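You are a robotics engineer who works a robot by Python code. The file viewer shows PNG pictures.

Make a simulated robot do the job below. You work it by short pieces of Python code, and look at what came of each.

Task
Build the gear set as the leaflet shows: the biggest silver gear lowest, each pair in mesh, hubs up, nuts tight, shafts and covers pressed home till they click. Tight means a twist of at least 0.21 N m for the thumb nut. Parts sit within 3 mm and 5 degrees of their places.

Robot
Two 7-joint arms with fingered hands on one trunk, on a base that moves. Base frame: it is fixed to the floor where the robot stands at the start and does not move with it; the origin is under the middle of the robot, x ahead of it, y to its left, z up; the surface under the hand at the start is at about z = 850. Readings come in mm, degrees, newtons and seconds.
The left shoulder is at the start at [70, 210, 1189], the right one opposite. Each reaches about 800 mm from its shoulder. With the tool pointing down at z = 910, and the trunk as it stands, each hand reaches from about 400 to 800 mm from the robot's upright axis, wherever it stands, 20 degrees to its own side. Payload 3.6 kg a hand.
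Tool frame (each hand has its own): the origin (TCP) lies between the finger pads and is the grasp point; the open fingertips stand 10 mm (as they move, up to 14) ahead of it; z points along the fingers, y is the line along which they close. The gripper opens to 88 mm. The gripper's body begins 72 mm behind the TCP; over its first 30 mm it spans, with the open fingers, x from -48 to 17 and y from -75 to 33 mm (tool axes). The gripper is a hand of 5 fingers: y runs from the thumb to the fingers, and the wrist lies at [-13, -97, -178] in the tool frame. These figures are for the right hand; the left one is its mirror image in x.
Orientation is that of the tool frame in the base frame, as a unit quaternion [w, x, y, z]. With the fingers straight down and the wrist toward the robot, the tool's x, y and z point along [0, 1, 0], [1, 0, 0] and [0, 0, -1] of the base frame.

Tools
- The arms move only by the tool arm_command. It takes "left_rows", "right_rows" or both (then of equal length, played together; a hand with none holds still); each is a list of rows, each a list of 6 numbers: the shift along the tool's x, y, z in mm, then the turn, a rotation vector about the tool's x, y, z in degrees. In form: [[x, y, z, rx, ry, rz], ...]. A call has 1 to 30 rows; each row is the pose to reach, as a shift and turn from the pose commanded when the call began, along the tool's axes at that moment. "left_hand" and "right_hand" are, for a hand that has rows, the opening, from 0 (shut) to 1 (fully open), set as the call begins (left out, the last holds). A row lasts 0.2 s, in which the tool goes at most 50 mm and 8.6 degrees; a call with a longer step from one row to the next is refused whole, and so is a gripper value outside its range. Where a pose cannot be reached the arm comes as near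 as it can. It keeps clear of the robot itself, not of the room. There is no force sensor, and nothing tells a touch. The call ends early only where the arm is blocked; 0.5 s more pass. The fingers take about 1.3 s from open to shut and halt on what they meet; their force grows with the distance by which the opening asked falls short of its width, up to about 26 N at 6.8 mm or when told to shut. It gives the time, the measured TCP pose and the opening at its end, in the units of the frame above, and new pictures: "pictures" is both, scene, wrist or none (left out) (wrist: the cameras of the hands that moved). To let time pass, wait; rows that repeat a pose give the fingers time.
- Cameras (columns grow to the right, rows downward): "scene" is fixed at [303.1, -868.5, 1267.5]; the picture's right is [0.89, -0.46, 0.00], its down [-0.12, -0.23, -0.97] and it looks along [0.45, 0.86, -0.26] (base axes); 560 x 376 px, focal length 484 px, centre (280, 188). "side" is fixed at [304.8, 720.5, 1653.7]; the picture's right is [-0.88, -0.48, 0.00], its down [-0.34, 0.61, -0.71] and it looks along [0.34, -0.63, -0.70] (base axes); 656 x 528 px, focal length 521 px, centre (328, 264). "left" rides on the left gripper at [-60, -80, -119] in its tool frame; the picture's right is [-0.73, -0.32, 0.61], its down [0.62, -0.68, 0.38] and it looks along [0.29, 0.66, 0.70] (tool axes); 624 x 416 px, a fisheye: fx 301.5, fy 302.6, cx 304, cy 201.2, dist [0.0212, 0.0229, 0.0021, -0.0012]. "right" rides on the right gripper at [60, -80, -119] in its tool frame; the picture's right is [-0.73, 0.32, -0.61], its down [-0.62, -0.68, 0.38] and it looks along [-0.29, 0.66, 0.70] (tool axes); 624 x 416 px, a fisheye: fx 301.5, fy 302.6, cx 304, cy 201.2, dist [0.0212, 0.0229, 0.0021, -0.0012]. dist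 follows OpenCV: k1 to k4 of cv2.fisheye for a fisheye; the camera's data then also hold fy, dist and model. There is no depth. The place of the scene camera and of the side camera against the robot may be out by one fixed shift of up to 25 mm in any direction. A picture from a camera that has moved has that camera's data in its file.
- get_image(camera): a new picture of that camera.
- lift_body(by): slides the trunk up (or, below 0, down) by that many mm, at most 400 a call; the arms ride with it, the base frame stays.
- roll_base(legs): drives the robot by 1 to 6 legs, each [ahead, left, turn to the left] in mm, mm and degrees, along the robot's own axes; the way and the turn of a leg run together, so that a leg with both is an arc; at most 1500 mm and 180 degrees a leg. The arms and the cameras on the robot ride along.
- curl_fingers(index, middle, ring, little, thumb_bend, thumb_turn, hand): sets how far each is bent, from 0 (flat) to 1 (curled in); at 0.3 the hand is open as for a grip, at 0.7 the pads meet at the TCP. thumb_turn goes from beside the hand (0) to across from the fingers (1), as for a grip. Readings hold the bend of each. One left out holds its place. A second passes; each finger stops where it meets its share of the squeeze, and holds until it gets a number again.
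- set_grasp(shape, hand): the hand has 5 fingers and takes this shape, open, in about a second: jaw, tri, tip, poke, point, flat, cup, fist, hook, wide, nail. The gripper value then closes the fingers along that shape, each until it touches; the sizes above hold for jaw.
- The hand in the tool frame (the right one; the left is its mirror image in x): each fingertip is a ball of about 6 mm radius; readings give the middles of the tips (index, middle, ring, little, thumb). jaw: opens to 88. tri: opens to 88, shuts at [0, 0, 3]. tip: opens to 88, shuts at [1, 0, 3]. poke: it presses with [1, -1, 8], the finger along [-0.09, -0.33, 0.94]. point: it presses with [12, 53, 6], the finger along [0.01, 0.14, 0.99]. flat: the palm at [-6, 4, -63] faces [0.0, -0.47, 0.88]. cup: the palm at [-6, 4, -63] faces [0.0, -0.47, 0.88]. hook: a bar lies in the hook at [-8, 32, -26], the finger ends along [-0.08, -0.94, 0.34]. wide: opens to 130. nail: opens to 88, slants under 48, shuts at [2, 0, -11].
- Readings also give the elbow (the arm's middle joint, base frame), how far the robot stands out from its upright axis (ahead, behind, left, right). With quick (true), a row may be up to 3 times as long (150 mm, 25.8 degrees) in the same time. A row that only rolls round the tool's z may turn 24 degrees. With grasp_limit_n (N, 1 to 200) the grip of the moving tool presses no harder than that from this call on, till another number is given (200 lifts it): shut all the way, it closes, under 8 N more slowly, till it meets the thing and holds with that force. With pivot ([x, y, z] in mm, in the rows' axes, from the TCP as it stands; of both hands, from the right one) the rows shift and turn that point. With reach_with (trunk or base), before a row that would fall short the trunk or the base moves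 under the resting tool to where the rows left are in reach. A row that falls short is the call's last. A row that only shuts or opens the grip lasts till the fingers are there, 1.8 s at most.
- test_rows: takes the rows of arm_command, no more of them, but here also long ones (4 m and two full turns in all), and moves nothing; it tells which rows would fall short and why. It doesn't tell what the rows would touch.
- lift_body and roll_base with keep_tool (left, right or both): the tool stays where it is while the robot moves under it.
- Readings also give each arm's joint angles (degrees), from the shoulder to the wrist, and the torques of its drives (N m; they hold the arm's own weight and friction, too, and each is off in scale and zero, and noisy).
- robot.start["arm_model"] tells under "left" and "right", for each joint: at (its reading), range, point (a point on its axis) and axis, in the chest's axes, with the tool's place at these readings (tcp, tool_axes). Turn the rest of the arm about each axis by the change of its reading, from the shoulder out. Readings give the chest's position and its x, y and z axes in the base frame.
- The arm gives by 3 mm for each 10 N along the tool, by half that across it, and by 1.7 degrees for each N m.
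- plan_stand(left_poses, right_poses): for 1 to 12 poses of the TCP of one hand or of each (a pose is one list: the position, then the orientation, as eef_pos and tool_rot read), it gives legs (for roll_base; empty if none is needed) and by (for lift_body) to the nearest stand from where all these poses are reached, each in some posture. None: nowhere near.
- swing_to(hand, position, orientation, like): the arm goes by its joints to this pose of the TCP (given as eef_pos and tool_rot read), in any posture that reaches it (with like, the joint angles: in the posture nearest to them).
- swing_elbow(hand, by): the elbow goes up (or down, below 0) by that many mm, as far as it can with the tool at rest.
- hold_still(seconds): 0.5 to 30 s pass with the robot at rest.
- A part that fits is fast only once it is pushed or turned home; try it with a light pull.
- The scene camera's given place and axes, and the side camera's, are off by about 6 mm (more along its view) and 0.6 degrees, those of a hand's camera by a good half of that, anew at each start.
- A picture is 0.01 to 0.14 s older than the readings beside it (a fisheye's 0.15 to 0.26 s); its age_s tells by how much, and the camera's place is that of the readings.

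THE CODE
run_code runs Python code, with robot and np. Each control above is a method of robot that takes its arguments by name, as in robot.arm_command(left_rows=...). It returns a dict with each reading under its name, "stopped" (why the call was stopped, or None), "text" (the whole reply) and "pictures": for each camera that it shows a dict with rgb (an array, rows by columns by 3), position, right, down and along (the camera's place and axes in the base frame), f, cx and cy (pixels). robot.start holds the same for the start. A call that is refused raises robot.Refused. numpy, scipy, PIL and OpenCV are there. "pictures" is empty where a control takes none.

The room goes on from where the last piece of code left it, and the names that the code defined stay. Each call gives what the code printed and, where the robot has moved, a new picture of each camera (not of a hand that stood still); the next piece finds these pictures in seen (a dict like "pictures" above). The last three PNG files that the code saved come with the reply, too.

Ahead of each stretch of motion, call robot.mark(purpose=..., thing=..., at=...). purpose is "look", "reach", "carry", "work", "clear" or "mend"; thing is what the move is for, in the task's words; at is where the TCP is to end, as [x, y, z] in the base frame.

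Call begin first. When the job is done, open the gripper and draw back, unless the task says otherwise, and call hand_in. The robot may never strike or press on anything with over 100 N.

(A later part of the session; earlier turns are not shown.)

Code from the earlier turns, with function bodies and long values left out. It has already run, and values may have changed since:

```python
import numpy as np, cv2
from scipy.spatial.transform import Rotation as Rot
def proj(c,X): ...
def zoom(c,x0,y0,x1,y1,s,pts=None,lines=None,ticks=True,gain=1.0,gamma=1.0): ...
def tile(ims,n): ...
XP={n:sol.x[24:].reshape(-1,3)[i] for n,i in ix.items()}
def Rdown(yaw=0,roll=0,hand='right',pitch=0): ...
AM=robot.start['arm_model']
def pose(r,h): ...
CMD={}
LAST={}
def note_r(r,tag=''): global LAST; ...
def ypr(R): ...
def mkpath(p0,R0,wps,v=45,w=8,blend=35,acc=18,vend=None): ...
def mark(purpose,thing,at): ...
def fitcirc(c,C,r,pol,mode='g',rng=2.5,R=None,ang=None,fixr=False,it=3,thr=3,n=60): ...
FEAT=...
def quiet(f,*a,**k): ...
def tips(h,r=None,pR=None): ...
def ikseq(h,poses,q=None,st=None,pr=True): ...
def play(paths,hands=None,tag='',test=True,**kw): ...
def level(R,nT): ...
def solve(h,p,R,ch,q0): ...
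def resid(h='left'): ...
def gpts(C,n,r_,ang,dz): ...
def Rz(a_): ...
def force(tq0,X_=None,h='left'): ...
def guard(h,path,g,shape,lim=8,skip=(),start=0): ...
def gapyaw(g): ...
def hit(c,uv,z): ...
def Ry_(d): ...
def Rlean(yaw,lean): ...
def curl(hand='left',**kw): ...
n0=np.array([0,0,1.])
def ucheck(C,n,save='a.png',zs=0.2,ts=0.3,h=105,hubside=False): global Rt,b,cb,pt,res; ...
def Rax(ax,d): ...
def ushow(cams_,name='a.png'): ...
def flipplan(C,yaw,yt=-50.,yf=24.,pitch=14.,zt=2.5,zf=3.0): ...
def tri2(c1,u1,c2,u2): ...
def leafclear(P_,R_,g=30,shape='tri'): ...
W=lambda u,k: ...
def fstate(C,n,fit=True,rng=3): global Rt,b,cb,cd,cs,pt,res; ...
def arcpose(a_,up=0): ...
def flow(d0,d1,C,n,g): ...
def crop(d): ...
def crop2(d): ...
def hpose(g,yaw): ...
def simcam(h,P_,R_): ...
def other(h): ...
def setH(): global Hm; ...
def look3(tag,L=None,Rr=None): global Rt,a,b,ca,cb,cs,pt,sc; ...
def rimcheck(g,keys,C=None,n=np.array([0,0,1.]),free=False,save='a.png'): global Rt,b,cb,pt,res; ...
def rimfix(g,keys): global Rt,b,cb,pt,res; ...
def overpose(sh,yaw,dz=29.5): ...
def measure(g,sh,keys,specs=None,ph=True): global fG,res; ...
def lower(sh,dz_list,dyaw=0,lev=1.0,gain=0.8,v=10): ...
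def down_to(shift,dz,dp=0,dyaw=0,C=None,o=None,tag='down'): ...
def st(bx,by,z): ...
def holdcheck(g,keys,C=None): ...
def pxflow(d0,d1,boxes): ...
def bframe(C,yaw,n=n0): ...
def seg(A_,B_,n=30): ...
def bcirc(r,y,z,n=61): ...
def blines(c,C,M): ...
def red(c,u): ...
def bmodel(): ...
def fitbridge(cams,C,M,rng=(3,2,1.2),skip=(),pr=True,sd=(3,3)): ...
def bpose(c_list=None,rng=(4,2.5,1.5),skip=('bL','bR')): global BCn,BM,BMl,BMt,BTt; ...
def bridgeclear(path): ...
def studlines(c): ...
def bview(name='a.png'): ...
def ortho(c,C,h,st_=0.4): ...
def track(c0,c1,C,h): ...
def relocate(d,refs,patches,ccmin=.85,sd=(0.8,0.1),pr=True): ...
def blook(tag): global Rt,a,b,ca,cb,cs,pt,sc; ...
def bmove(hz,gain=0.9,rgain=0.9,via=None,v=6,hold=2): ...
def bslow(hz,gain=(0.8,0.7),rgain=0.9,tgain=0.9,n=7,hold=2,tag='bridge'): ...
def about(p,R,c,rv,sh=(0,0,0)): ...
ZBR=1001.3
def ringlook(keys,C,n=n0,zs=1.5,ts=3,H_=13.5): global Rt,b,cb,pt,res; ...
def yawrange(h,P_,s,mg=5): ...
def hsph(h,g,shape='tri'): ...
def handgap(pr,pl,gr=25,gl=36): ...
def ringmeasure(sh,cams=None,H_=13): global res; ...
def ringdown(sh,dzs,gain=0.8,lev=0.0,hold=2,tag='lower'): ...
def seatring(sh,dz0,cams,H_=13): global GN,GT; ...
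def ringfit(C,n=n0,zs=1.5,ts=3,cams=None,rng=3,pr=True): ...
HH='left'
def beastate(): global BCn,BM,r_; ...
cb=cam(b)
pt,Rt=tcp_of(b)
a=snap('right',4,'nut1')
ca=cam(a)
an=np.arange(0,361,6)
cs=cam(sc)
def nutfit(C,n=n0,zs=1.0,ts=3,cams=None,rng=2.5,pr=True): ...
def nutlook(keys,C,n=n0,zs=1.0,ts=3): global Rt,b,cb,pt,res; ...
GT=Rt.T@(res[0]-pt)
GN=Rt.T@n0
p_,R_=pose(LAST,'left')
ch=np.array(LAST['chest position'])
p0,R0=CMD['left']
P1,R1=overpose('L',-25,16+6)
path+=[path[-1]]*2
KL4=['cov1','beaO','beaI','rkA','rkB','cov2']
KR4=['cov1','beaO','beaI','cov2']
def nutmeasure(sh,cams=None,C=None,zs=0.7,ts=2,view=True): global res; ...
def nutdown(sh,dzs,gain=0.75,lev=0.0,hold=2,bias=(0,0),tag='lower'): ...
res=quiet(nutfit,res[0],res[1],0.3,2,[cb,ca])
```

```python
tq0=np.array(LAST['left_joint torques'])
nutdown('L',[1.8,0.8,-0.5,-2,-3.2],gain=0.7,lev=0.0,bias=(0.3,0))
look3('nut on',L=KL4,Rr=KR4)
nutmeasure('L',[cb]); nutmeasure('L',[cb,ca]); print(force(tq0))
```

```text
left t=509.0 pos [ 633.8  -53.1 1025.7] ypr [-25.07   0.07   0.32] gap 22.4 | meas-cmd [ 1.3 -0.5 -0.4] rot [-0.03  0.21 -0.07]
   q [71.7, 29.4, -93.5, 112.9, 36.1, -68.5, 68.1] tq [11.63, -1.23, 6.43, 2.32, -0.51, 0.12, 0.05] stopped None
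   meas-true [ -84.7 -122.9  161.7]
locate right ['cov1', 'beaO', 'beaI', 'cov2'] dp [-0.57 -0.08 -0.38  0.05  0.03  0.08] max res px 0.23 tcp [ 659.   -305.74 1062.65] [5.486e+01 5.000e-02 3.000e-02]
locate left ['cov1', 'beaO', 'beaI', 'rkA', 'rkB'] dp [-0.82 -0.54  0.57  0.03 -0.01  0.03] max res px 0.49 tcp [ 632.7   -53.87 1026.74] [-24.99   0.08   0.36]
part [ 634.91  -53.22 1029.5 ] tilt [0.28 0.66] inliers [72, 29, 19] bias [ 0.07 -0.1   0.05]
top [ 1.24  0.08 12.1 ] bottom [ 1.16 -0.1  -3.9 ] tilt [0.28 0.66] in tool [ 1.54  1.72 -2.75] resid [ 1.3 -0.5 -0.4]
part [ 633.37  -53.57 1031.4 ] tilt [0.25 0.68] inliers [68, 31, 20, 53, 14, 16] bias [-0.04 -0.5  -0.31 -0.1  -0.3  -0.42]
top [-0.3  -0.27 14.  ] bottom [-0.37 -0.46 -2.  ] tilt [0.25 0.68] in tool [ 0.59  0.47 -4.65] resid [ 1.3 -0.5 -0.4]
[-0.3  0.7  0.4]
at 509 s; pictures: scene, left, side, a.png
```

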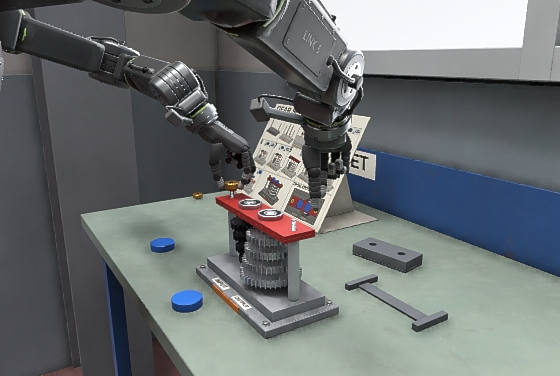

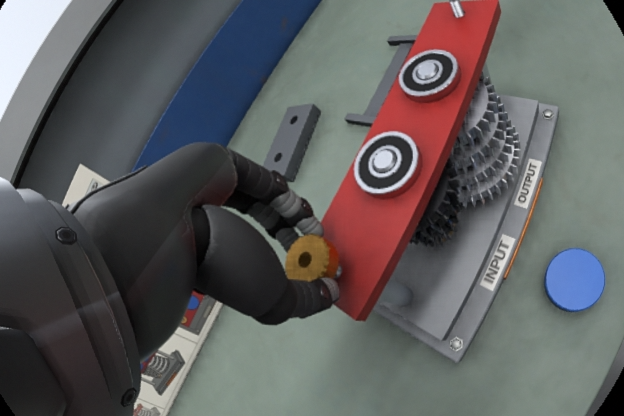

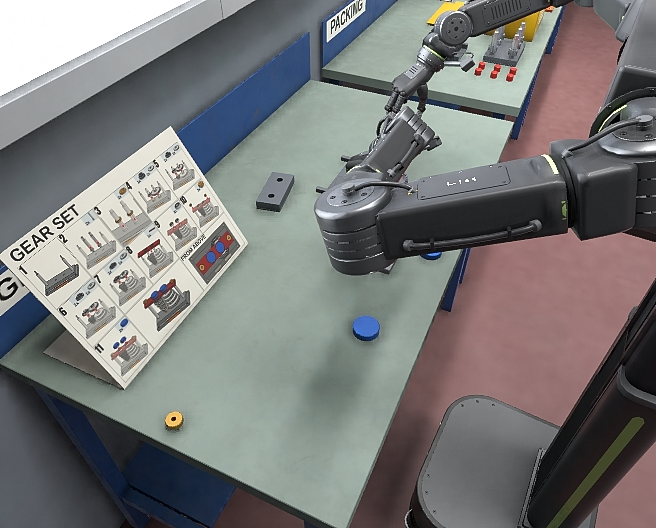

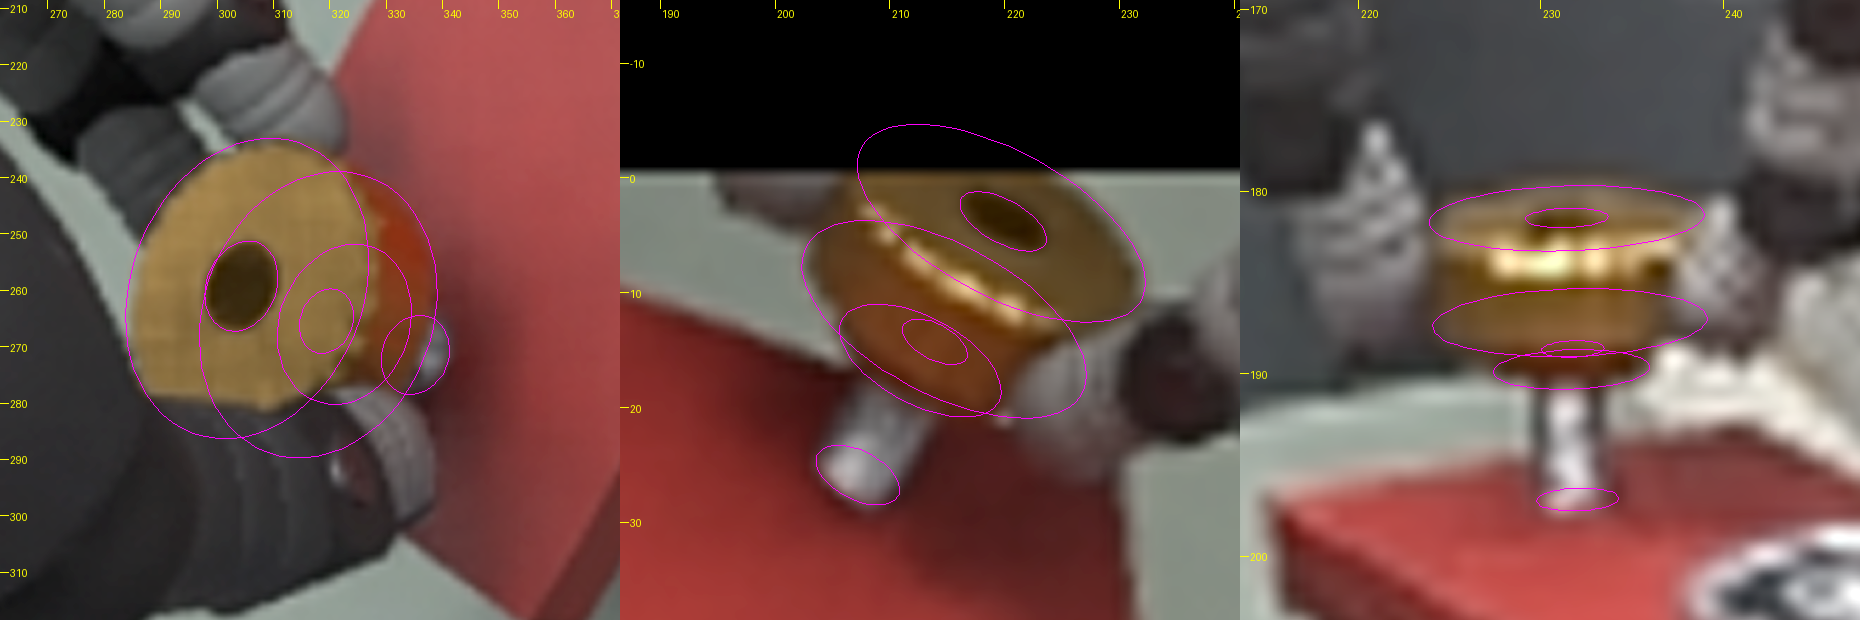

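```python
p0,R0=CMD['left']
play({'left':[(p0+[0,0,-s],R0) for s in(1,2.4,3.8,5,5,5)]},None,'lower')
look3('nut on',L=KL4,Rr=KR4)
nutmeasure('L',[cb]); nutmeasure('L',[cb,ca],zs=2); print(force(tq0))
```

```text
left t=510.4 pos [ 633.1  -54.1 1021.8] ypr [-25.07   0.07   0.32] gap 21.2 | meas-cmd [ 0.6 -1.5  0.7] rot [-0.03  0.21 -0.07]
   q [71.2, 29.3, -93.7, 112.5, 35.4, -68.2, 68.3] tq [11.43, -1.21, 6.36, 2.34, -0.51, 0.11, 0.02] stopped None
   meas-true [ -85.1 -124.1  162.8]
locate right ['cov1', 'beaO', 'beaI', 'cov2'] dp [-0.68 -0.08 -0.4   0.04  0.02  0.06] max res px 0.24 tcp [ 658.94 -305.74 1062.64] [5.484e+01 7.000e-02 2.000e-02]
locate left ['cov1', 'beaO', 'beaI', 'rkA', 'rkB'] dp [-0.37  0.26  0.26  0.07 -0.04  0.03] max res px 0.5 tcp [ 632.39  -54.1  1021.97] [-24.96   0.05   0.39]
part [ 634.09  -53.5  1025.27] tilt [ 0.75 -1.71] inliers [67, 33, 18] bias [ 0.12 -0.05  0.01]
top [ 0.41 -0.2   7.87] bottom [ 0.2   0.28 -8.12] tilt [ 0.75 -1.71] in tool [ 1.29  1.28 -3.29] resid [ 0.6 -1.5  0.7]
part [ 633.09  -53.74 1026.51] tilt [ 0.66 -1.88] inliers [67, 35, 19, 72, 16, 19] bias [ 0.02 -0.32 -0.22 -0.13 -0.06 -0.53]
top [-0.59 -0.44  9.11] bottom [-0.77  0.08 -6.88] tilt [ 0.66 -1.88] in tool [ 0.65  0.47 -4.53] resid [ 0.6 -1.5  0.7]
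[-0.3  0.7  0.7]
at 510 s; pictures: scene, left, side, a.png
```

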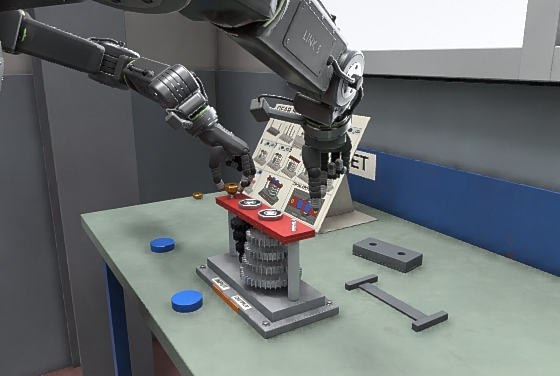

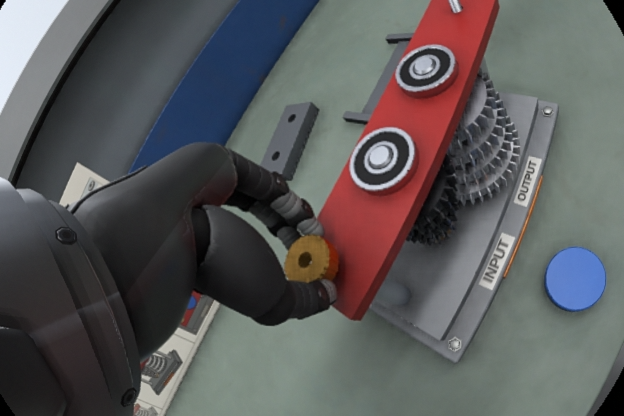

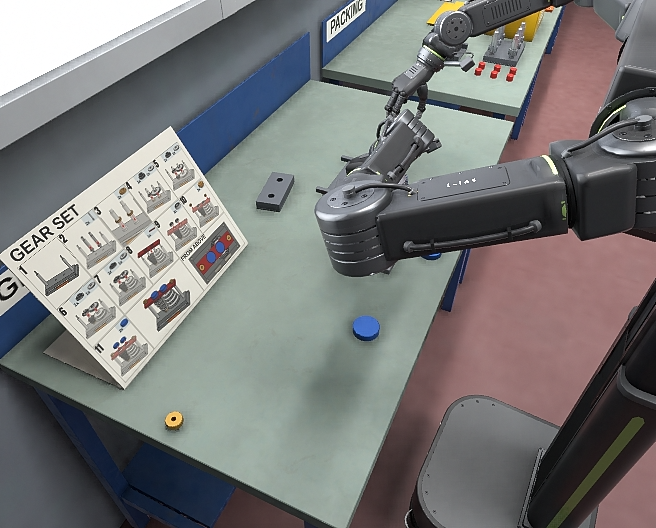

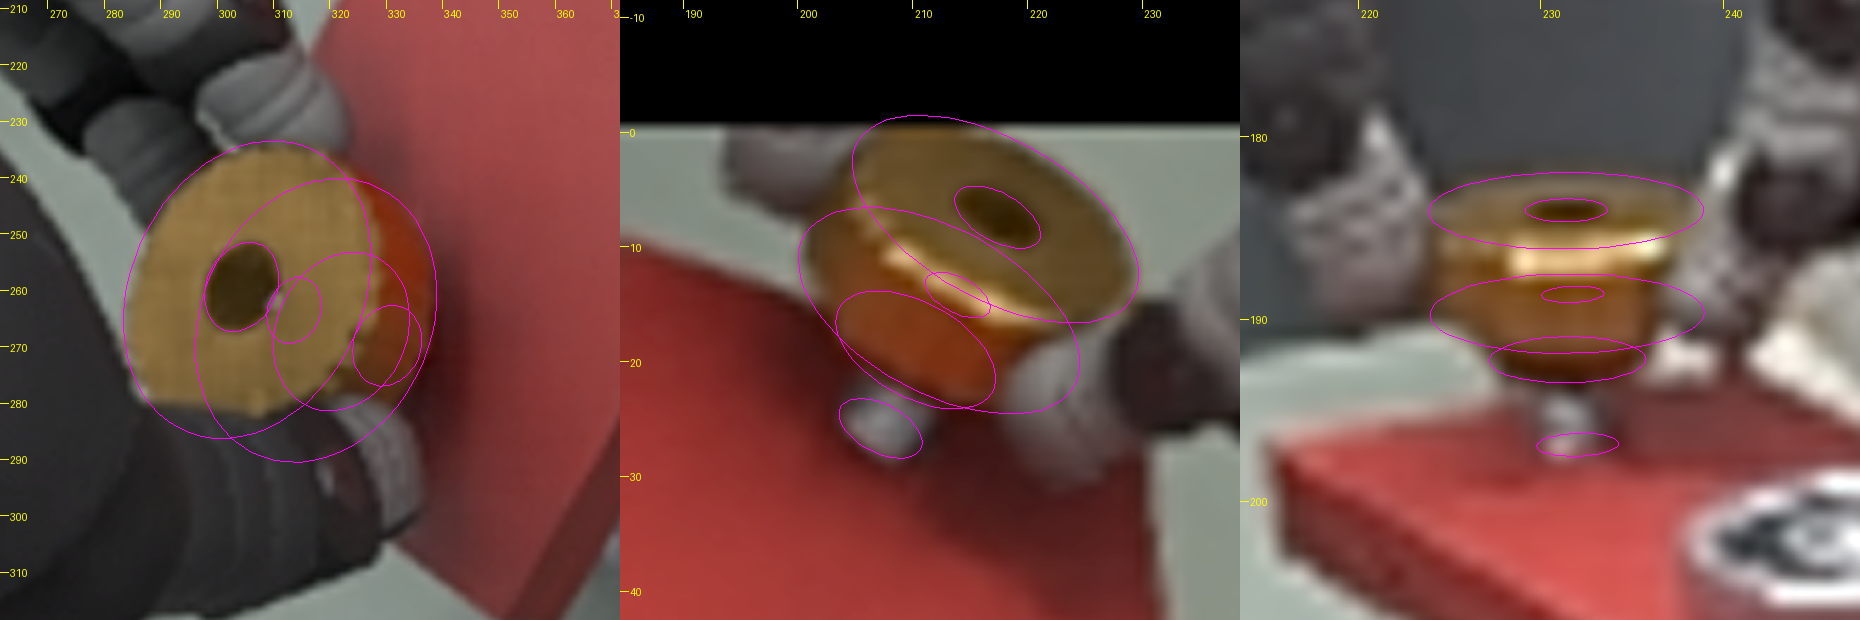

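```python
p0,R0=CMD['left']
play({'left':[(p0+[0.1,0.4,-s],R0) for s in(1,2.2,3.5,4.5,4.5,4.5)]},None,'lower')
look3('nut on',L=KL4,Rr=KR4)
nutmeasure('L',[cb]); nutmeasure('L',[cb,ca],zs=2); print(force(tq0),LAST['left_fingertips'])
```

```text
left t=511.7 pos [ 633.6  -53.2 1018.6] ypr [-25.07   0.13   0.22] gap 21.6 | meas-cmd [ 1. -1.  2.] rot [-0.13  0.15 -0.07]
   q [70.7, 29.4, -93.9, 112.3, 34.8, -67.6, 68.2] tq [10.46, 0.77, 4.88, 1.79, -0.07, -0.35, -0.07] stopped None
   meas-true [ -84.5 -123.8  164.1]
locate right ['cov1', 'beaO', 'beaI'] dp [-0.7  -0.02 -0.29  0.03  0.03  0.02] max res px 0.24 tcp [ 658.74 -306.08 1062.75] [5.48e+01 6.00e-02 1.00e-02]
locate left ['cov1', 'beaO', 'beaI', 'rkA', 'rkB'] dp [-0.48 -0.04 -0.04  0.07 -0.06  0.04] max res px 0.39 tcp [ 632.42  -53.58 1018.33] [-25.01   0.15   0.31]
part [ 634.23  -53.37 1021.67] tilt [0.38 0.94] inliers [72, 31, 20] bias [ 0.05 -0.17  0.07]
top [ 0.56 -0.07  4.27] bottom [  0.45  -0.34 -11.72] tilt [0.38 0.94] in tool [ 0.98  1.55 -3.34] resid [ 1. -1.  2.]
part [ 633.33  -53.59 1022.83] tilt [0.07 0.52] inliers [71, 32, 19, 71, 36, 27] bias [-0.06 -0.52 -0.05 -0.2  -0.17 -0.17]
top [-0.34 -0.29  5.43] bottom [ -0.36  -0.43 -10.57] tilt [0.07 0.52] in tool [ 0.41  0.83 -4.5 ] resid [ 1. -1.  2.]
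[ 0.9 -2.   2.8] [[-6.8, 15.0, 3.7], [7.2, 16.1, 3.3], [20.3, -3.5, -55.5], [31.0, -4.2, -59.5], [0.1, -19.0, 1.7]]
at 512 s; pictures: scene, left, side, a.png
```

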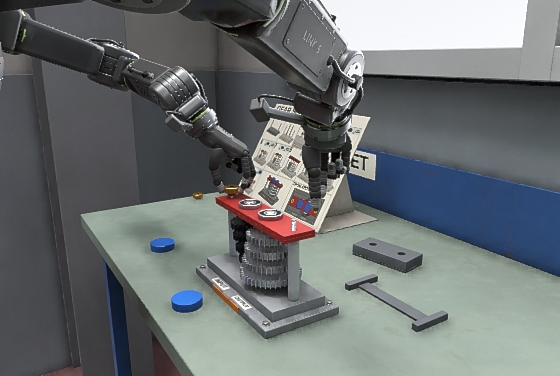

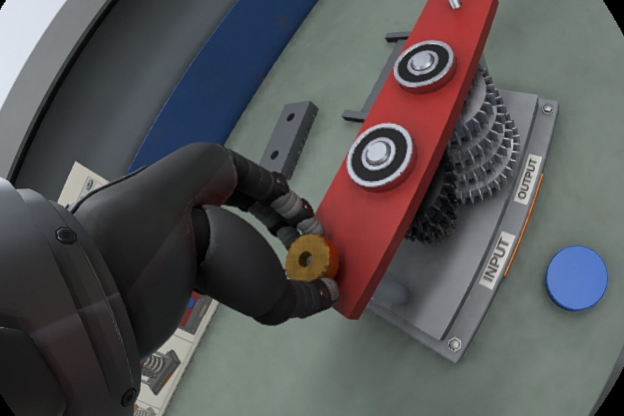

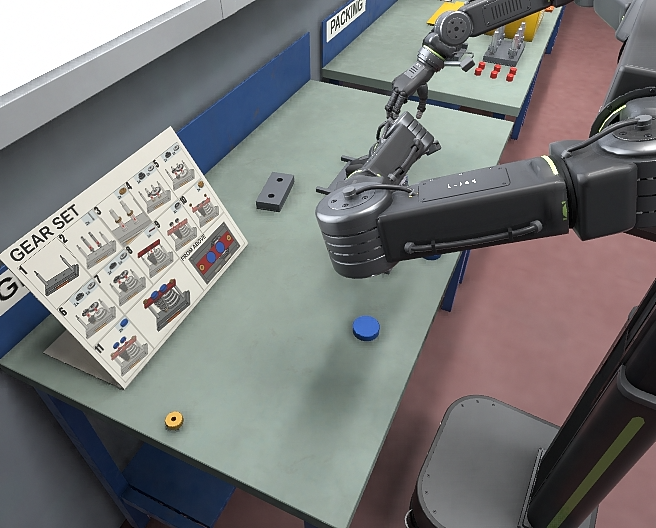

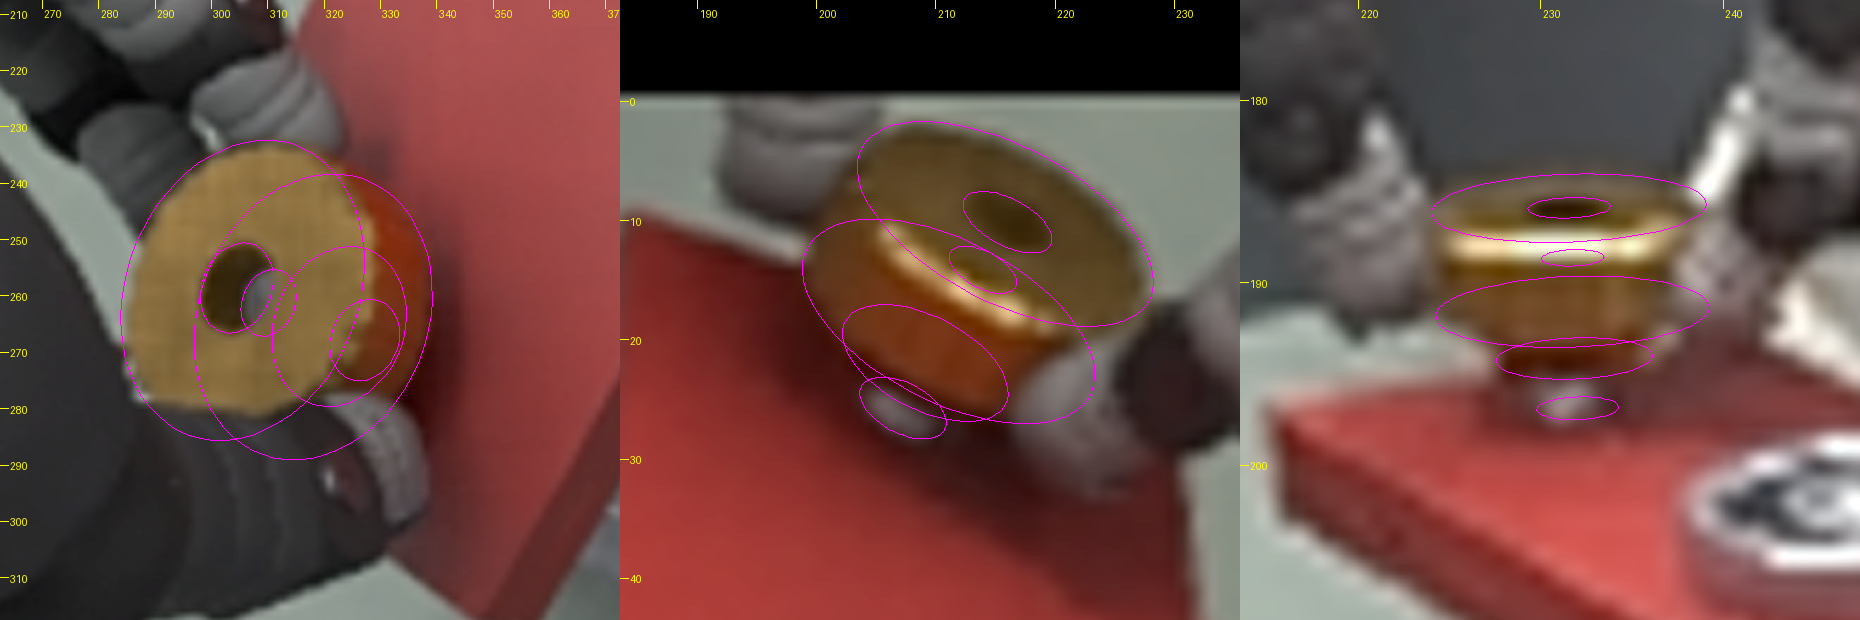

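```python
mark('work','thumb nut 1: screw on',(XP['pLt']+[0,0,-3]).tolist())
NREF=[a]; NZ=[]
def nutz(sh,c=None,z0=None):
    """height of the nut's top over the stud's top, from the other hand's camera, the nut being on the stud's axis"""
    c=c or ca; C=np.r_[XP['t'+sh][:2]+NOFF[sh],z0 if z0 is not None else res[0][2]]
    f=fitcirc(c,C,4.2,1,'R',2.5); v_=f['C']-np.array(c['position']); hv=v_[:2]/np.linalg.norm(v_[:2])
    dz=-((f['C']-C)[:2]@hv)*v_[2]/np.linalg.norm(v_[:2])
    return round(float(C[2]+dz-1017.4),2),round(float(np.cross(hv,(f['C']-C)[:2])),2)
NOFF={'L':np.array([-0.3,-0.3]),'R':np.array([0.,0.])}
print(nutz('L'))
def turnpath(h,axis_xy,dyaw,dz,step=8.0):
    p0,R0=CMD[h]; n=int(np.ceil(abs(dyaw)/step))+1; c_=np.r_[axis_xy,p0[2]]
    w=np.r_[0.5,np.ones(n-2),0.5]; s_=np.cumsum(w)/w.sum()
    return [about(p0,R0,c_,[0,0,dyaw*s],[0,0,dz*s]) for s in s_]
p0,R0=CMD['left']; ax=(p0+Rt@np.array([0.7,1.1,0]))[:2]
path=turnpath('left',ax,-88,-0.4); _=ikseq('left',[path[-1]])
tqA=np.array(LAST['left_joint torques'])
play({'left':path+[path[-1]]},None,'screw',grasp_limit_n=10)
look3('nut turn',L=KL4,Rr=KR4)
nutmeasure('L',[cb,ca],C=XP['tL']+[0,0,5],zs=2); print(nutz('L'),LAST['left_fingertips'],LAST['left_finger_gap'])
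```

```text
(5.54, -0.01)
    [ 634.  -51. 1016.] [ 57.  22. -66.  82.  91. -77. -63.] err 0.0 margin 4.0 elbow [ 483.  249. 1184.] wrist [ 682.   34. 1194.]
left t=514.7 pos [ 631.5  -52.7 1016.7] ypr [-112.96    0.18   -0.27] gap 21.4 | meas-cmd [-2.1 -2.   0.5] rot [-0.    0.18  0.04]
   q [76.4, 25.0, -94.5, 82.3, 113.5, -59.1, -67.1] tq [13.9, -0.08, 6.02, -0.19, -0.37, 0.39, -0.16] stopped None
   meas-true [ -87.7 -124.8  162.6]
locate right ['cov1', 'beaO', 'beaI'] dp [-0.78  0.57 -0.14  0.07  0.    0.  ] max res px 0.19 tcp [ 658.27 -305.95 1062.98] [54.81  0.06  0.06]
locate left ['cov1', 'rkB'] dp [ 0.85  0.14  0.17 -0.   -0.09  0.36] max res px 0.27 tcp [ 633.36  -52.22 1016.82] [-112.59    0.25   -0.25]
part [ 632.44  -53.06 1022.03] tilt [-0.75 -1.08] inliers [72, 22, 19, 16, 9] bias [ 0.02 -0.07 -0.    1.1   0.73]
top [-1.24  0.24  4.63] bottom [ -1.03   0.54 -11.36] tilt [-0.75 -1.08] in tool [-0.5   1.13 -5.21] resid [-2.1 -2.   0.5]
(4.96, -1.42) [[-7.5, 15.6, 3.8], [7.2, 16.1, 3.3], [20.3, -3.5, -55.5], [31.0, -4.2, -59.5], [-1.5, -17.7, 2.3]] 21.4
at 515 s; pictures: scene, left, side, a.png
```

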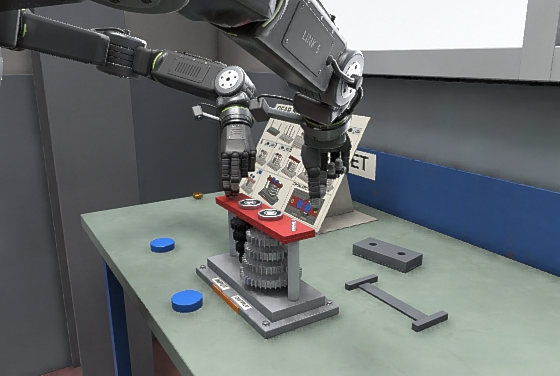

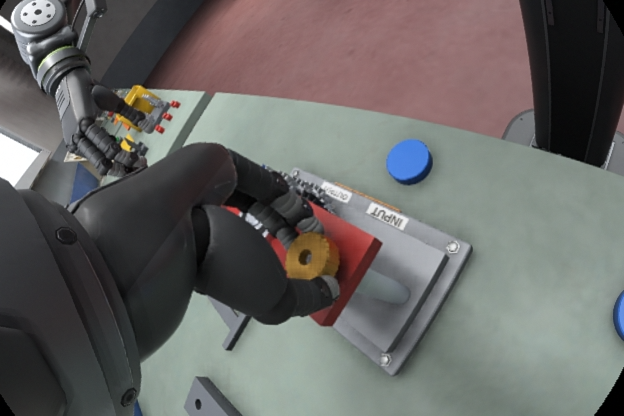

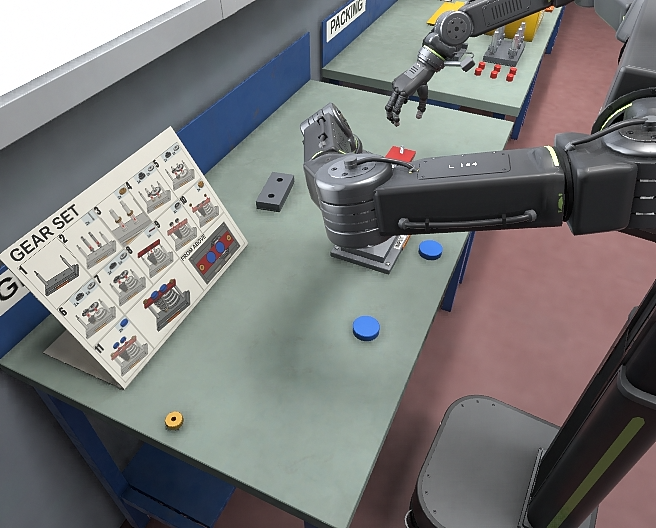

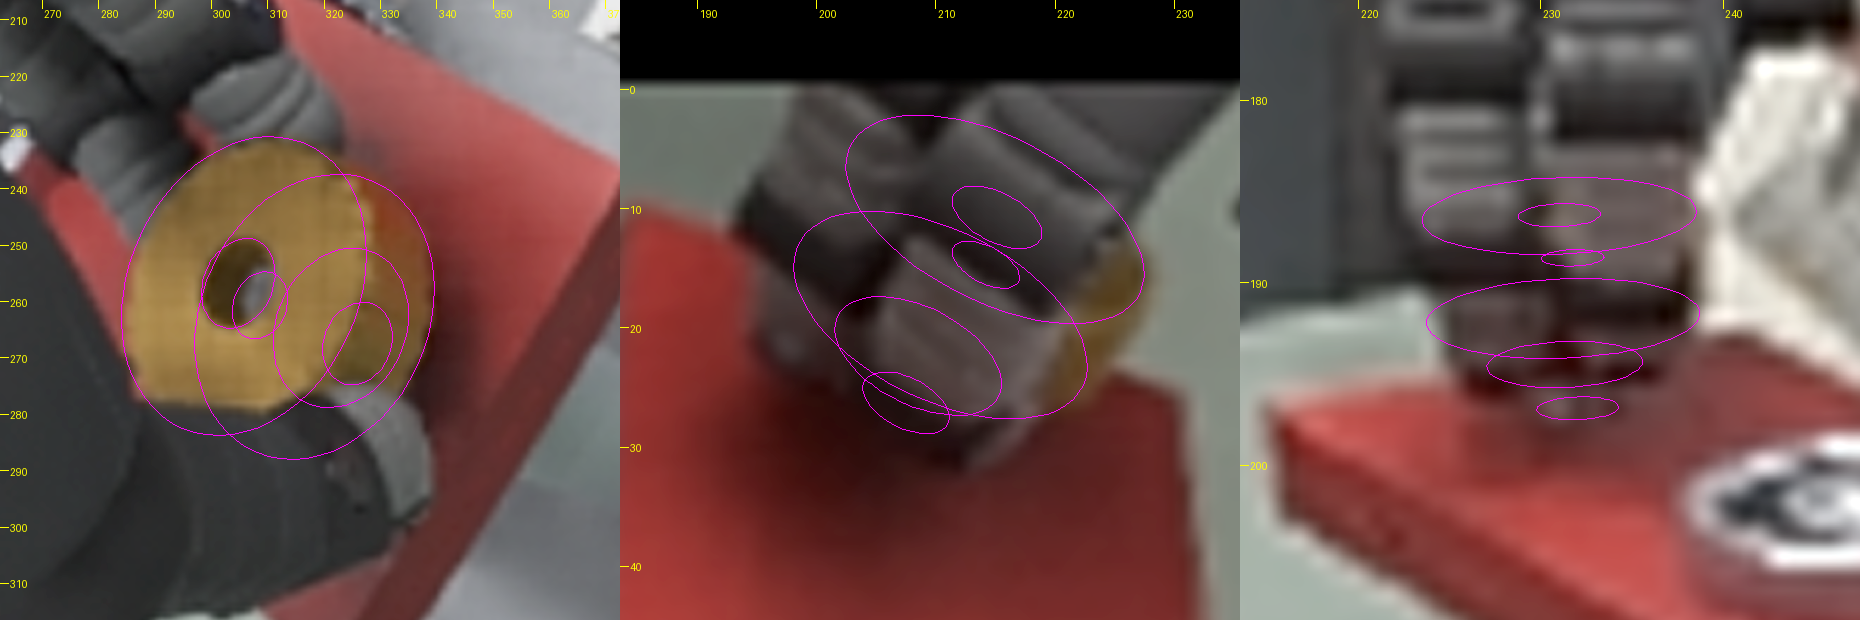

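```python
def rollpath(h,P1,yaw1,step=21.0,lead=2):
    p0,R0=CMD[h]; y0=ypr(R0)[0]; d=yaw1-y0; n=int(np.ceil(abs(d)/step))+1
    w=np.r_[0.5,np.ones(n-2),0.5]; s_=np.cumsum(w)/w.sum()
    return [(p0,R0)]*lead+[(p0,Rz(d*s)@R0) for s in s_]
p0,R0=CMD['left']
print(ypr(R0),p0)
# first row lifts and centres; the rest only roll
P1=np.r_[XP['tL'][:2]+[-0.3,0.8],1018.6]
play({'left':[(P1,R0)]*2},{'left':0.41},'open')
path=rollpath('left',P1,-21,lead=0)
r=play({'left':path+[path[-1]]},None,'back')
look3('nut back',L=KL4,Rr=KR4)
nutmeasure('L',[cb,ca],C=XP['tL']+[0,0,5],zs=2); print(nutz('L'),LAST['left_fingertips'],LAST['left_finger_gap'])
```

```text
[-112.99989227    0.35897382   -0.26688935] [ 633.63331029  -50.69569008 1016.18514941]
left t=515.8 pos [ 634.6  -53.4 1018. ] ypr [-113.07    0.18   -0.27] gap 33.8 | meas-cmd [ 1.2 -0.9 -0.6] rot [-0.    0.18 -0.07]
   q [76.6, 24.9, -94.4, 82.4, 113.3, -59.2, -66.8] tq [13.76, -0.34, 6.28, 1.66, 0.33, 0.08, 0.04] stopped None
   meas-true [ -84.4 -123.6  161.5]
left t=517.7 pos [ 633.6  -53.7 1019.4] ypr [-21.19   0.51   0.07] gap 35.4 | meas-cmd [ 0.2 -1.2  0.8] rot [-0.3  -0.25 -0.19]
   q [74.6, 28.2, -97.7, 112.9, 34.8, -69.2, 75.4] tq [11.44, -1.34, 6.21, 2.13, -0.53, 0.01, 0.07] stopped None
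   meas-true [ -85.4 -123.9  162.9]
locate right ['cov1', 'beaO', 'beaI'] dp [-0.29 -0.32 -0.64 -0.   -0.01  0.01] max res px 0.36 tcp [ 659.15 -305.94 1062.65] [ 5.486e+01  3.000e-02 -0.000e+00]
locate left ['cov1', 'beaO', 'beaI', 'rkA', 'rkB'] dp [-1.68 -0.81  0.11  0.06  0.08 -0.55] max res px 0.46 tcp [ 632.51  -54.54 1019.62] [-21.72   0.39   0.09]
part [ 633.17  -53.7  1022.64] tilt [-0.07  0.08] inliers [66, 37, 23, 66, 35, 26] bias [-0.06 -0.55 -0.25 -0.18 -0.26 -0.47]
top [-0.5  -0.4   5.24] bottom [ -0.49  -0.43 -10.76] tilt [-0.07  0.08] in tool [ 1.04  0.32 -3.01] resid [ 0.2 -1.2  0.8]
(5.24, 0.05) [[-6.9, 24.2, 3.0], [6.6, 23.8, 3.6], [21.3, -6.2, -47.2], [30.9, -7.5, -51.4], [0.2, -23.0, 2.0]] 35.4
at 518 s; pictures: scene, left, side, a.png
```

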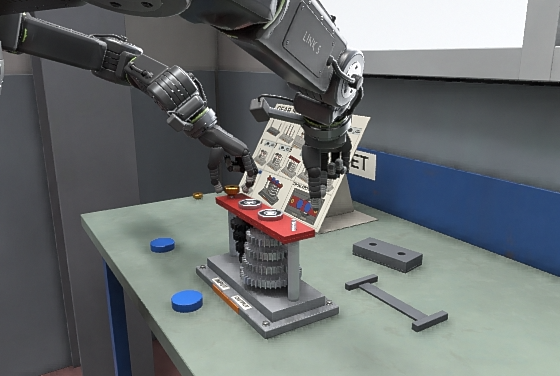

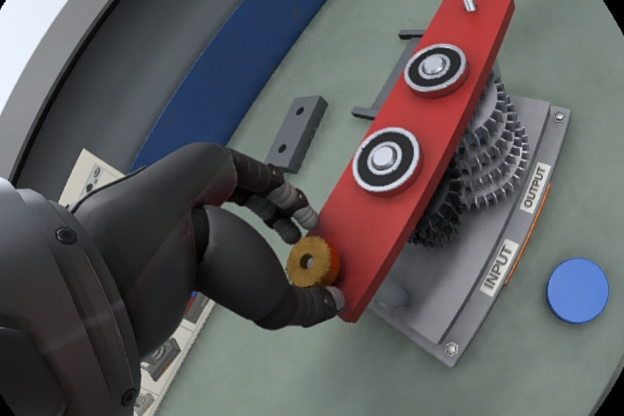

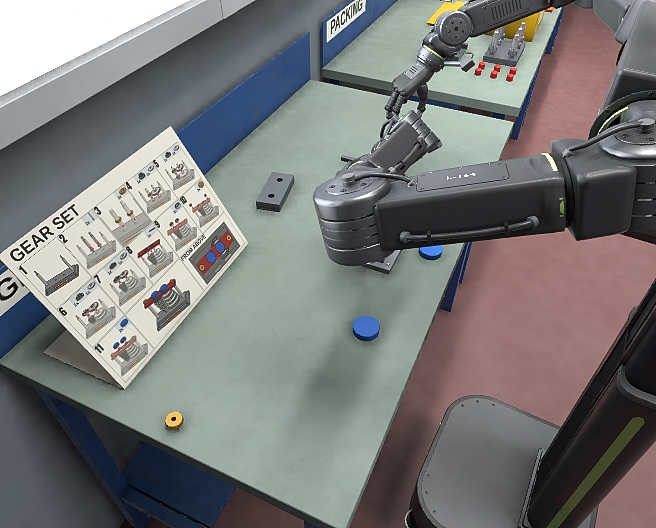

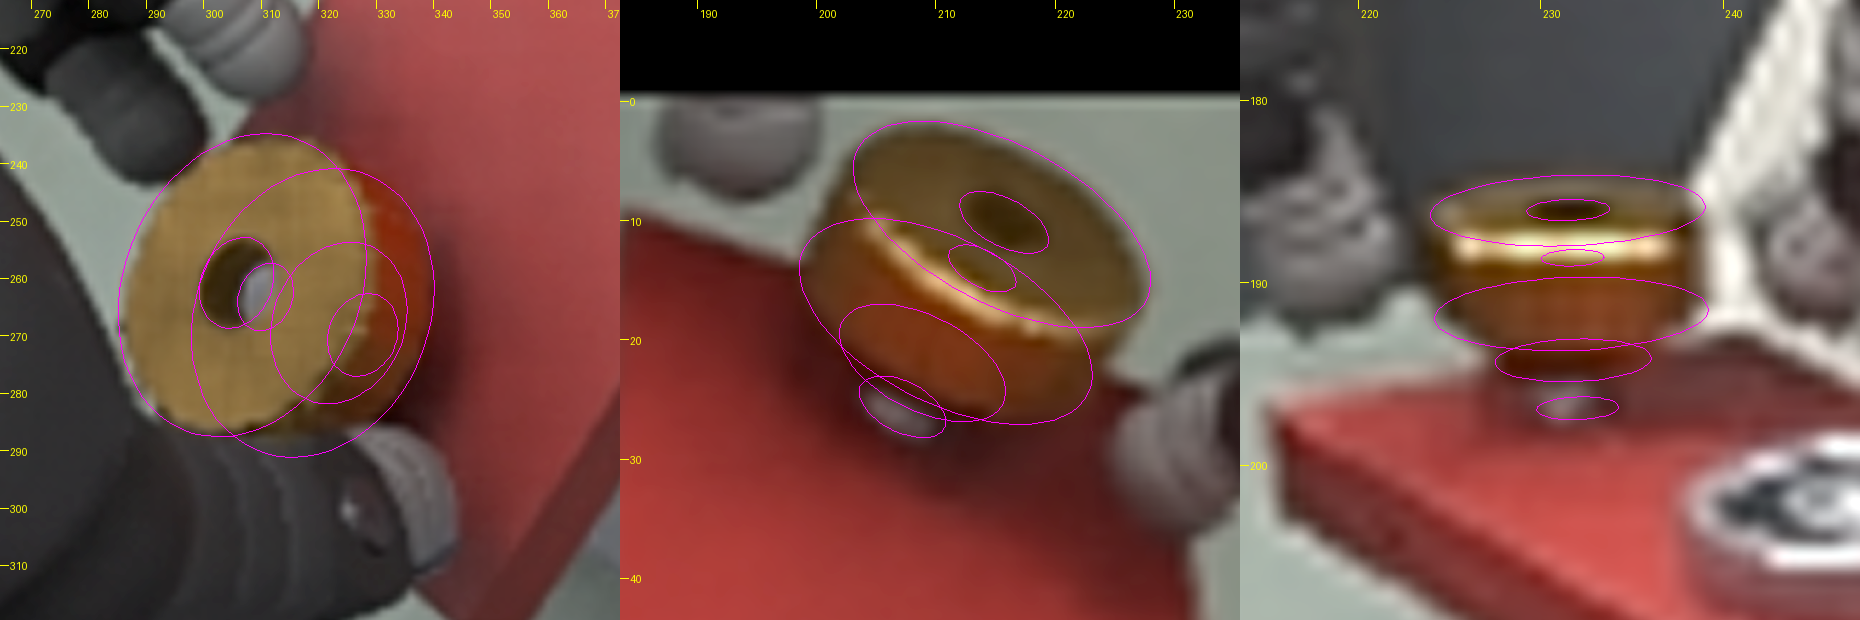

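```python
def stroke(h,sh,y_end,y_back,dz=-0.5,N=10,step=16,back=True,o=0.41,cor=(0,0,0)):
    p0,R0=CMD[h]; p1=p0+np.array(cor)
    play({h:[(p1,R0)]*3},{h:0.0},'close',grasp_limit_n=N)
    y0=ypr(R0)[0]; d=y_end-y0; n=int(np.ceil(abs(d)/8.4))+1
    w=np.r_[0.5,np.ones(n-2),0.5]; s_=np.cumsum(w)/w.sum()
    play({h:[(p1+[0,0,dz*min(1,2*s)],Rz(d*s)@R0) for s in s_]},None,'screw')
    if back:
        p2,R2=CMD[h]
        path=rollpath(h,p2,y_back,lead=2)
        play({h:path+[path[-1]]},{h:o},'back')
def nutstate(sh):
    look3('nut',L=KL4,Rr=KR4)
    nutmeasure(sh,[cb,ca],C=res[0],zs=2); z=nutz(sh); NZ.append(z[0]); print('heights',NZ)
NZ=[5.54,5.24]
stroke('left','L',-116,-21,cor=(0.3,0.3,0))
nutstate('L')
```

```text
left t=519.4 pos [ 633.8  -53.2 1019.5] ypr [-21.19   0.35   0.1 ] gap 23.4 | meas-cmd [ 0.1 -1.   0.9] rot [-0.27 -0.09 -0.19]
   q [74.5, 28.2, -97.7, 112.7, 34.8, -69.1, 75.2] tq [12.23, -0.86, 6.59, 1.86, -0.6, 0.05, 0.04] stopped None
   meas-true [ -85.5 -123.7  163. ]
left t=522.6 pos [ 633.7  -52.1 1018.8] ypr [-116.02    0.26   -0.41] gap 21.4 | meas-cmd [0.  0.1 0.7] rot [-0.13  0.09 -0.02]
   q [78.0, 24.2, -96.5, 81.1, 116.4, -59.8, -71.1] tq [15.28, -0.33, 7.44, -0.1, -0.09, 0.54, -0.15] stopped None
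   meas-true [ -85.6 -122.6  162.8]
left t=525.8 pos [ 633.6  -53.3 1019.6] ypr [-21.19   0.22   0.29] gap 37.1 | meas-cmd [-0.1 -1.1  1.5] rot [-0.08  0.04 -0.19]
   q [77.8, 27.6, -101.7, 112.3, 35.9, -67.0, 78.0] tq [12.31, -1.31, 6.42, 2.12, -0.39, -0.02, 0.03] stopped None
   meas-true [ -85.7 -123.8  163.6]
locate right ['cov1', 'beaO', 'beaI'] dp [-0.29 -0.44 -0.93 -0.01  0.   -0.01] max res px 0.41 tcp [ 659.16 -305.97 1062.46] [ 5.485e+01  2.000e-02 -1.000e-02]
locate left ['cov1', 'beaO', 'beaI', 'rkA', 'rkB'] dp [-0.55 -0.72 -0.49  0.03  0.02 -0.29] max res px 0.33 tcp [ 633.12  -54.25 1018.75] [-21.49   0.19   0.32]
part [ 633.35  -53.62 1022.14] tilt [-0.01  0.62] inliers [71, 37, 25, 64, 37, 24] bias [ 0.03 -0.42 -0.26 -0.17 -0.15 -0.21]
top [-0.32 -0.32  4.74] bottom [ -0.32  -0.5  -11.26] tilt [-0.01  0.62] in tool [ 0.69 -0.01 -3.39] resid [-0.1 -1.1  1.5]
heights [5.54, 5.24, 4.77]
at 526 s; pictures: scene, side, a.png
```

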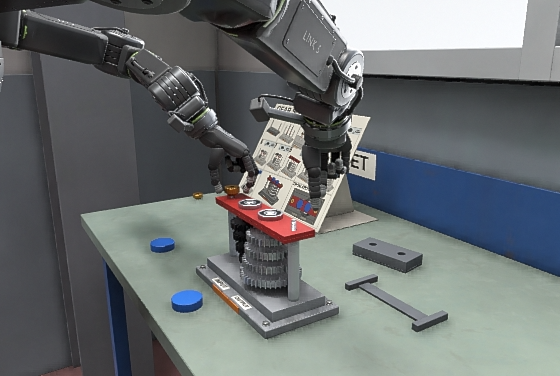

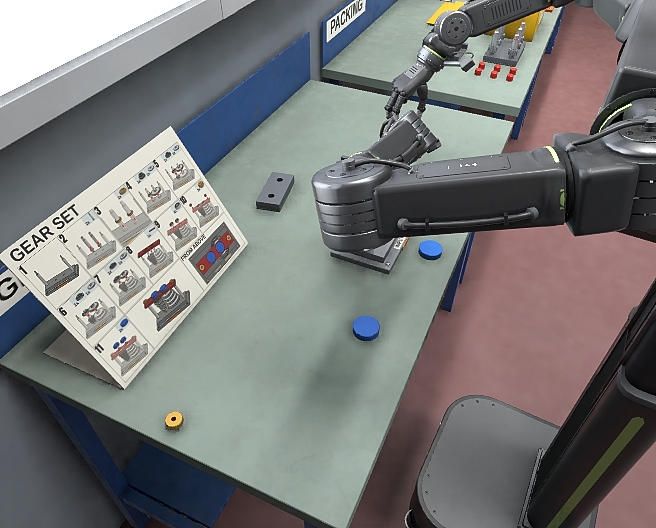

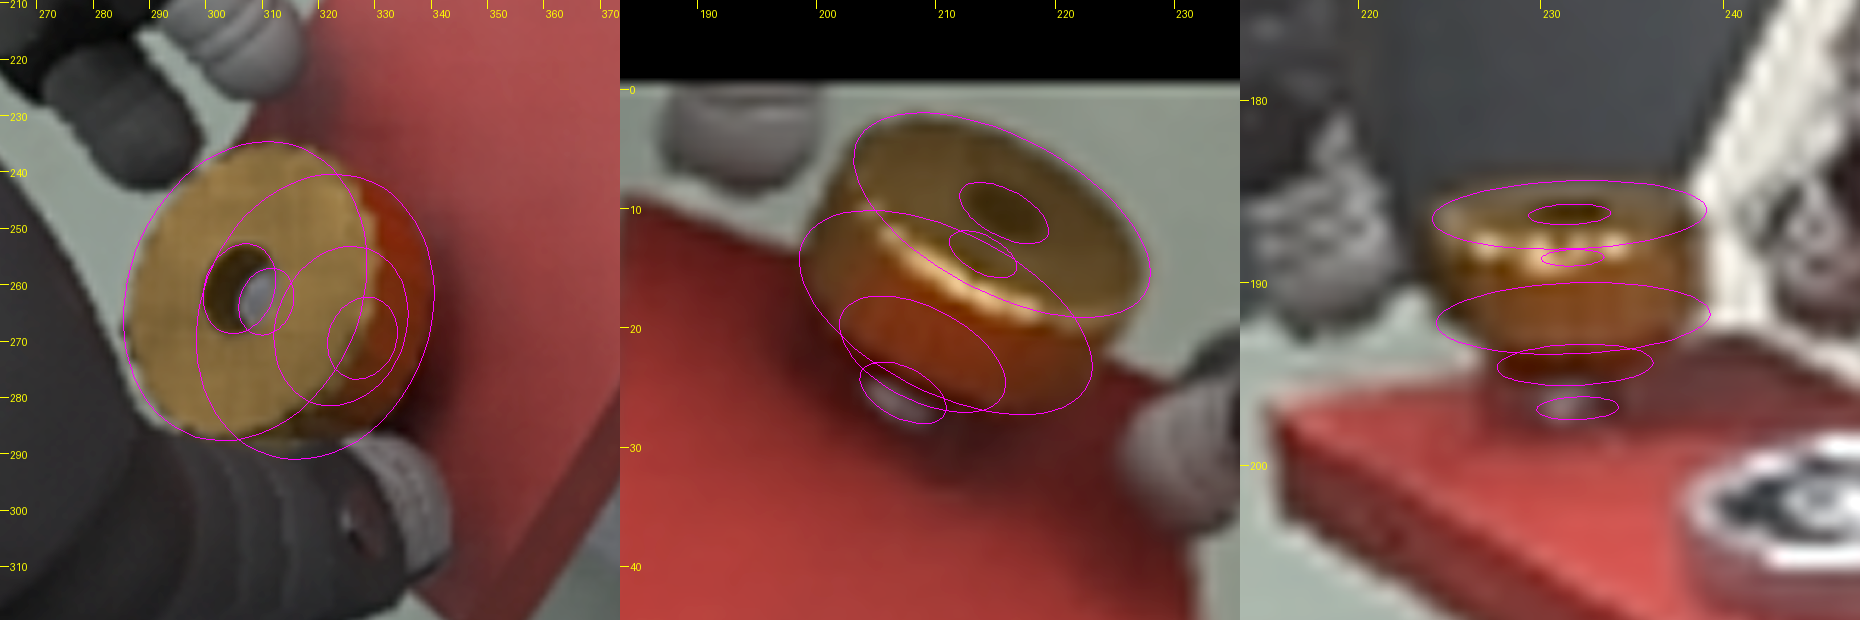

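```python
def orbit(h,turns=2,r_=19.2,dz=-3.0,n=28,dz0=0.0):
    p0,R0=CMD[h]; th=tips(h,pR=(pt,Rt))[4]; c_=res[0]; rel=(th-c_)[:2]; a0=np.arctan2(rel[1],rel[0])
    print('thumb r',np.linalg.norm(rel).round(1),'under top',round(c_[2]-th[2],1))
    path=[]
    for i in range(n+1):
        s=i/n; an_=a0-2*np.pi*turns*s
        path.append((p0+np.r_[r_*np.array([np.cos(an_),np.sin(an_)])-rel,dz0+dz*s],R0))
    path.append((p0+[0,0,dz0+dz],R0))
    return path
path=orbit('left',dz0=-0.7)
guard('left',path,24,'tri',lim=2,skip=('studL',))
print([(round(float(m),0)) for m in [np.minimum(q-np.array(AM['left']['range'])[:,0],np.array(AM['left']['range'])[:,1]-q).min() for q in ikseq('left',path[:15:2],pr=False)]])
play({'left':path},None,'spin')
r=robot.hold_still(seconds=0.5); note_r(r,'hold')
look3('nut',L=KL4,Rr=KR4)
for z0 in(4.5,2.5,0.5):
    print(quiet(nutfit,XP['tL']+[-.3,-.3,z0],n0,2,2,[cb,ca])[0]-XP['tL'])
res=quiet(nutfit,XP['tL']+[-.3,-.3,2.5],n0,2,2,[cb,ca])
nutmeasure('L',[cb,ca],C=res[0],zs=2); z=nutz('L'); NZ.append(z[0]); print('heights',NZ)
```

```text
thumb r 25.5 under top 5.4
clear [('br8', np.float64(3.6), 28, [-0.0, -24.0, 3.0]), ('br7', np.float64(3.8), 26, [-0.0, -24.0, 3.0]), ('br6', np.float64(4.4), 26, [-7.0, 24.0, 3.0]), ('br5', np.float64(15.3), 25, [-7.0, 24.0, 3.0])]
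[15.0, 17.0, 19.0, 20.0, 18.0, 16.0, 14.0, 15.0]
left t=532.3 pos [ 633.5  -53.8 1015.7] ypr [-21.19   0.25   0.45] gap 36.7 | meas-cmd [-0.2 -1.6  1.3] rot [ 0.08  0.01 -0.19]
   q [77.4, 27.3, -101.9, 111.7, 35.4, -66.7, 77.9] tq [11.47, -0.24, 6.16, 2.07, -0.48, 0.03, -0.01] stopped None
   meas-true [ -85.6 -124.5  163.4]
locate right ['cov1', 'beaO', 'beaI', 'cov2'] dp [-0.44  0.01 -0.57  0.02 -0.02 -0.01] max res px 0.22 tcp [ 659.05 -305.81 1062.68] [5.485e+01 4.000e-02 3.000e-02]
locate left ['cov1', 'beaO', 'beaI', 'rkA', 'rkB'] dp [-0.21  0.82 -0.15  0.06 -0.03 -0.03] max res px 0.36 tcp [ 633.72  -53.88 1015.27] [-21.22   0.15   0.52]
[-0.43016044 -0.50108989  4.74968051]
[-0.40992904 -0.49641845  4.73263631]
[-0.42276706 -0.49939156  4.73906834]
part [ 633.26  -53.8  1022.13] tilt [0.21 0.82] inliers [72, 31, 25, 68, 36, 32] bias [-0.03 -0.44 -0.2  -0.15 -0.08 -0.36]
top [-0.42 -0.5   4.74] bottom [ -0.47  -0.73 -11.26] tilt [0.21 0.82] in tool [-0.03 -0.47 -6.86] resid [-0.2 -1.6  1.2]
heights [5.54, 5.24, 4.77, 4.71]
at 533 s; pictures: scene, left, side, a.png
```

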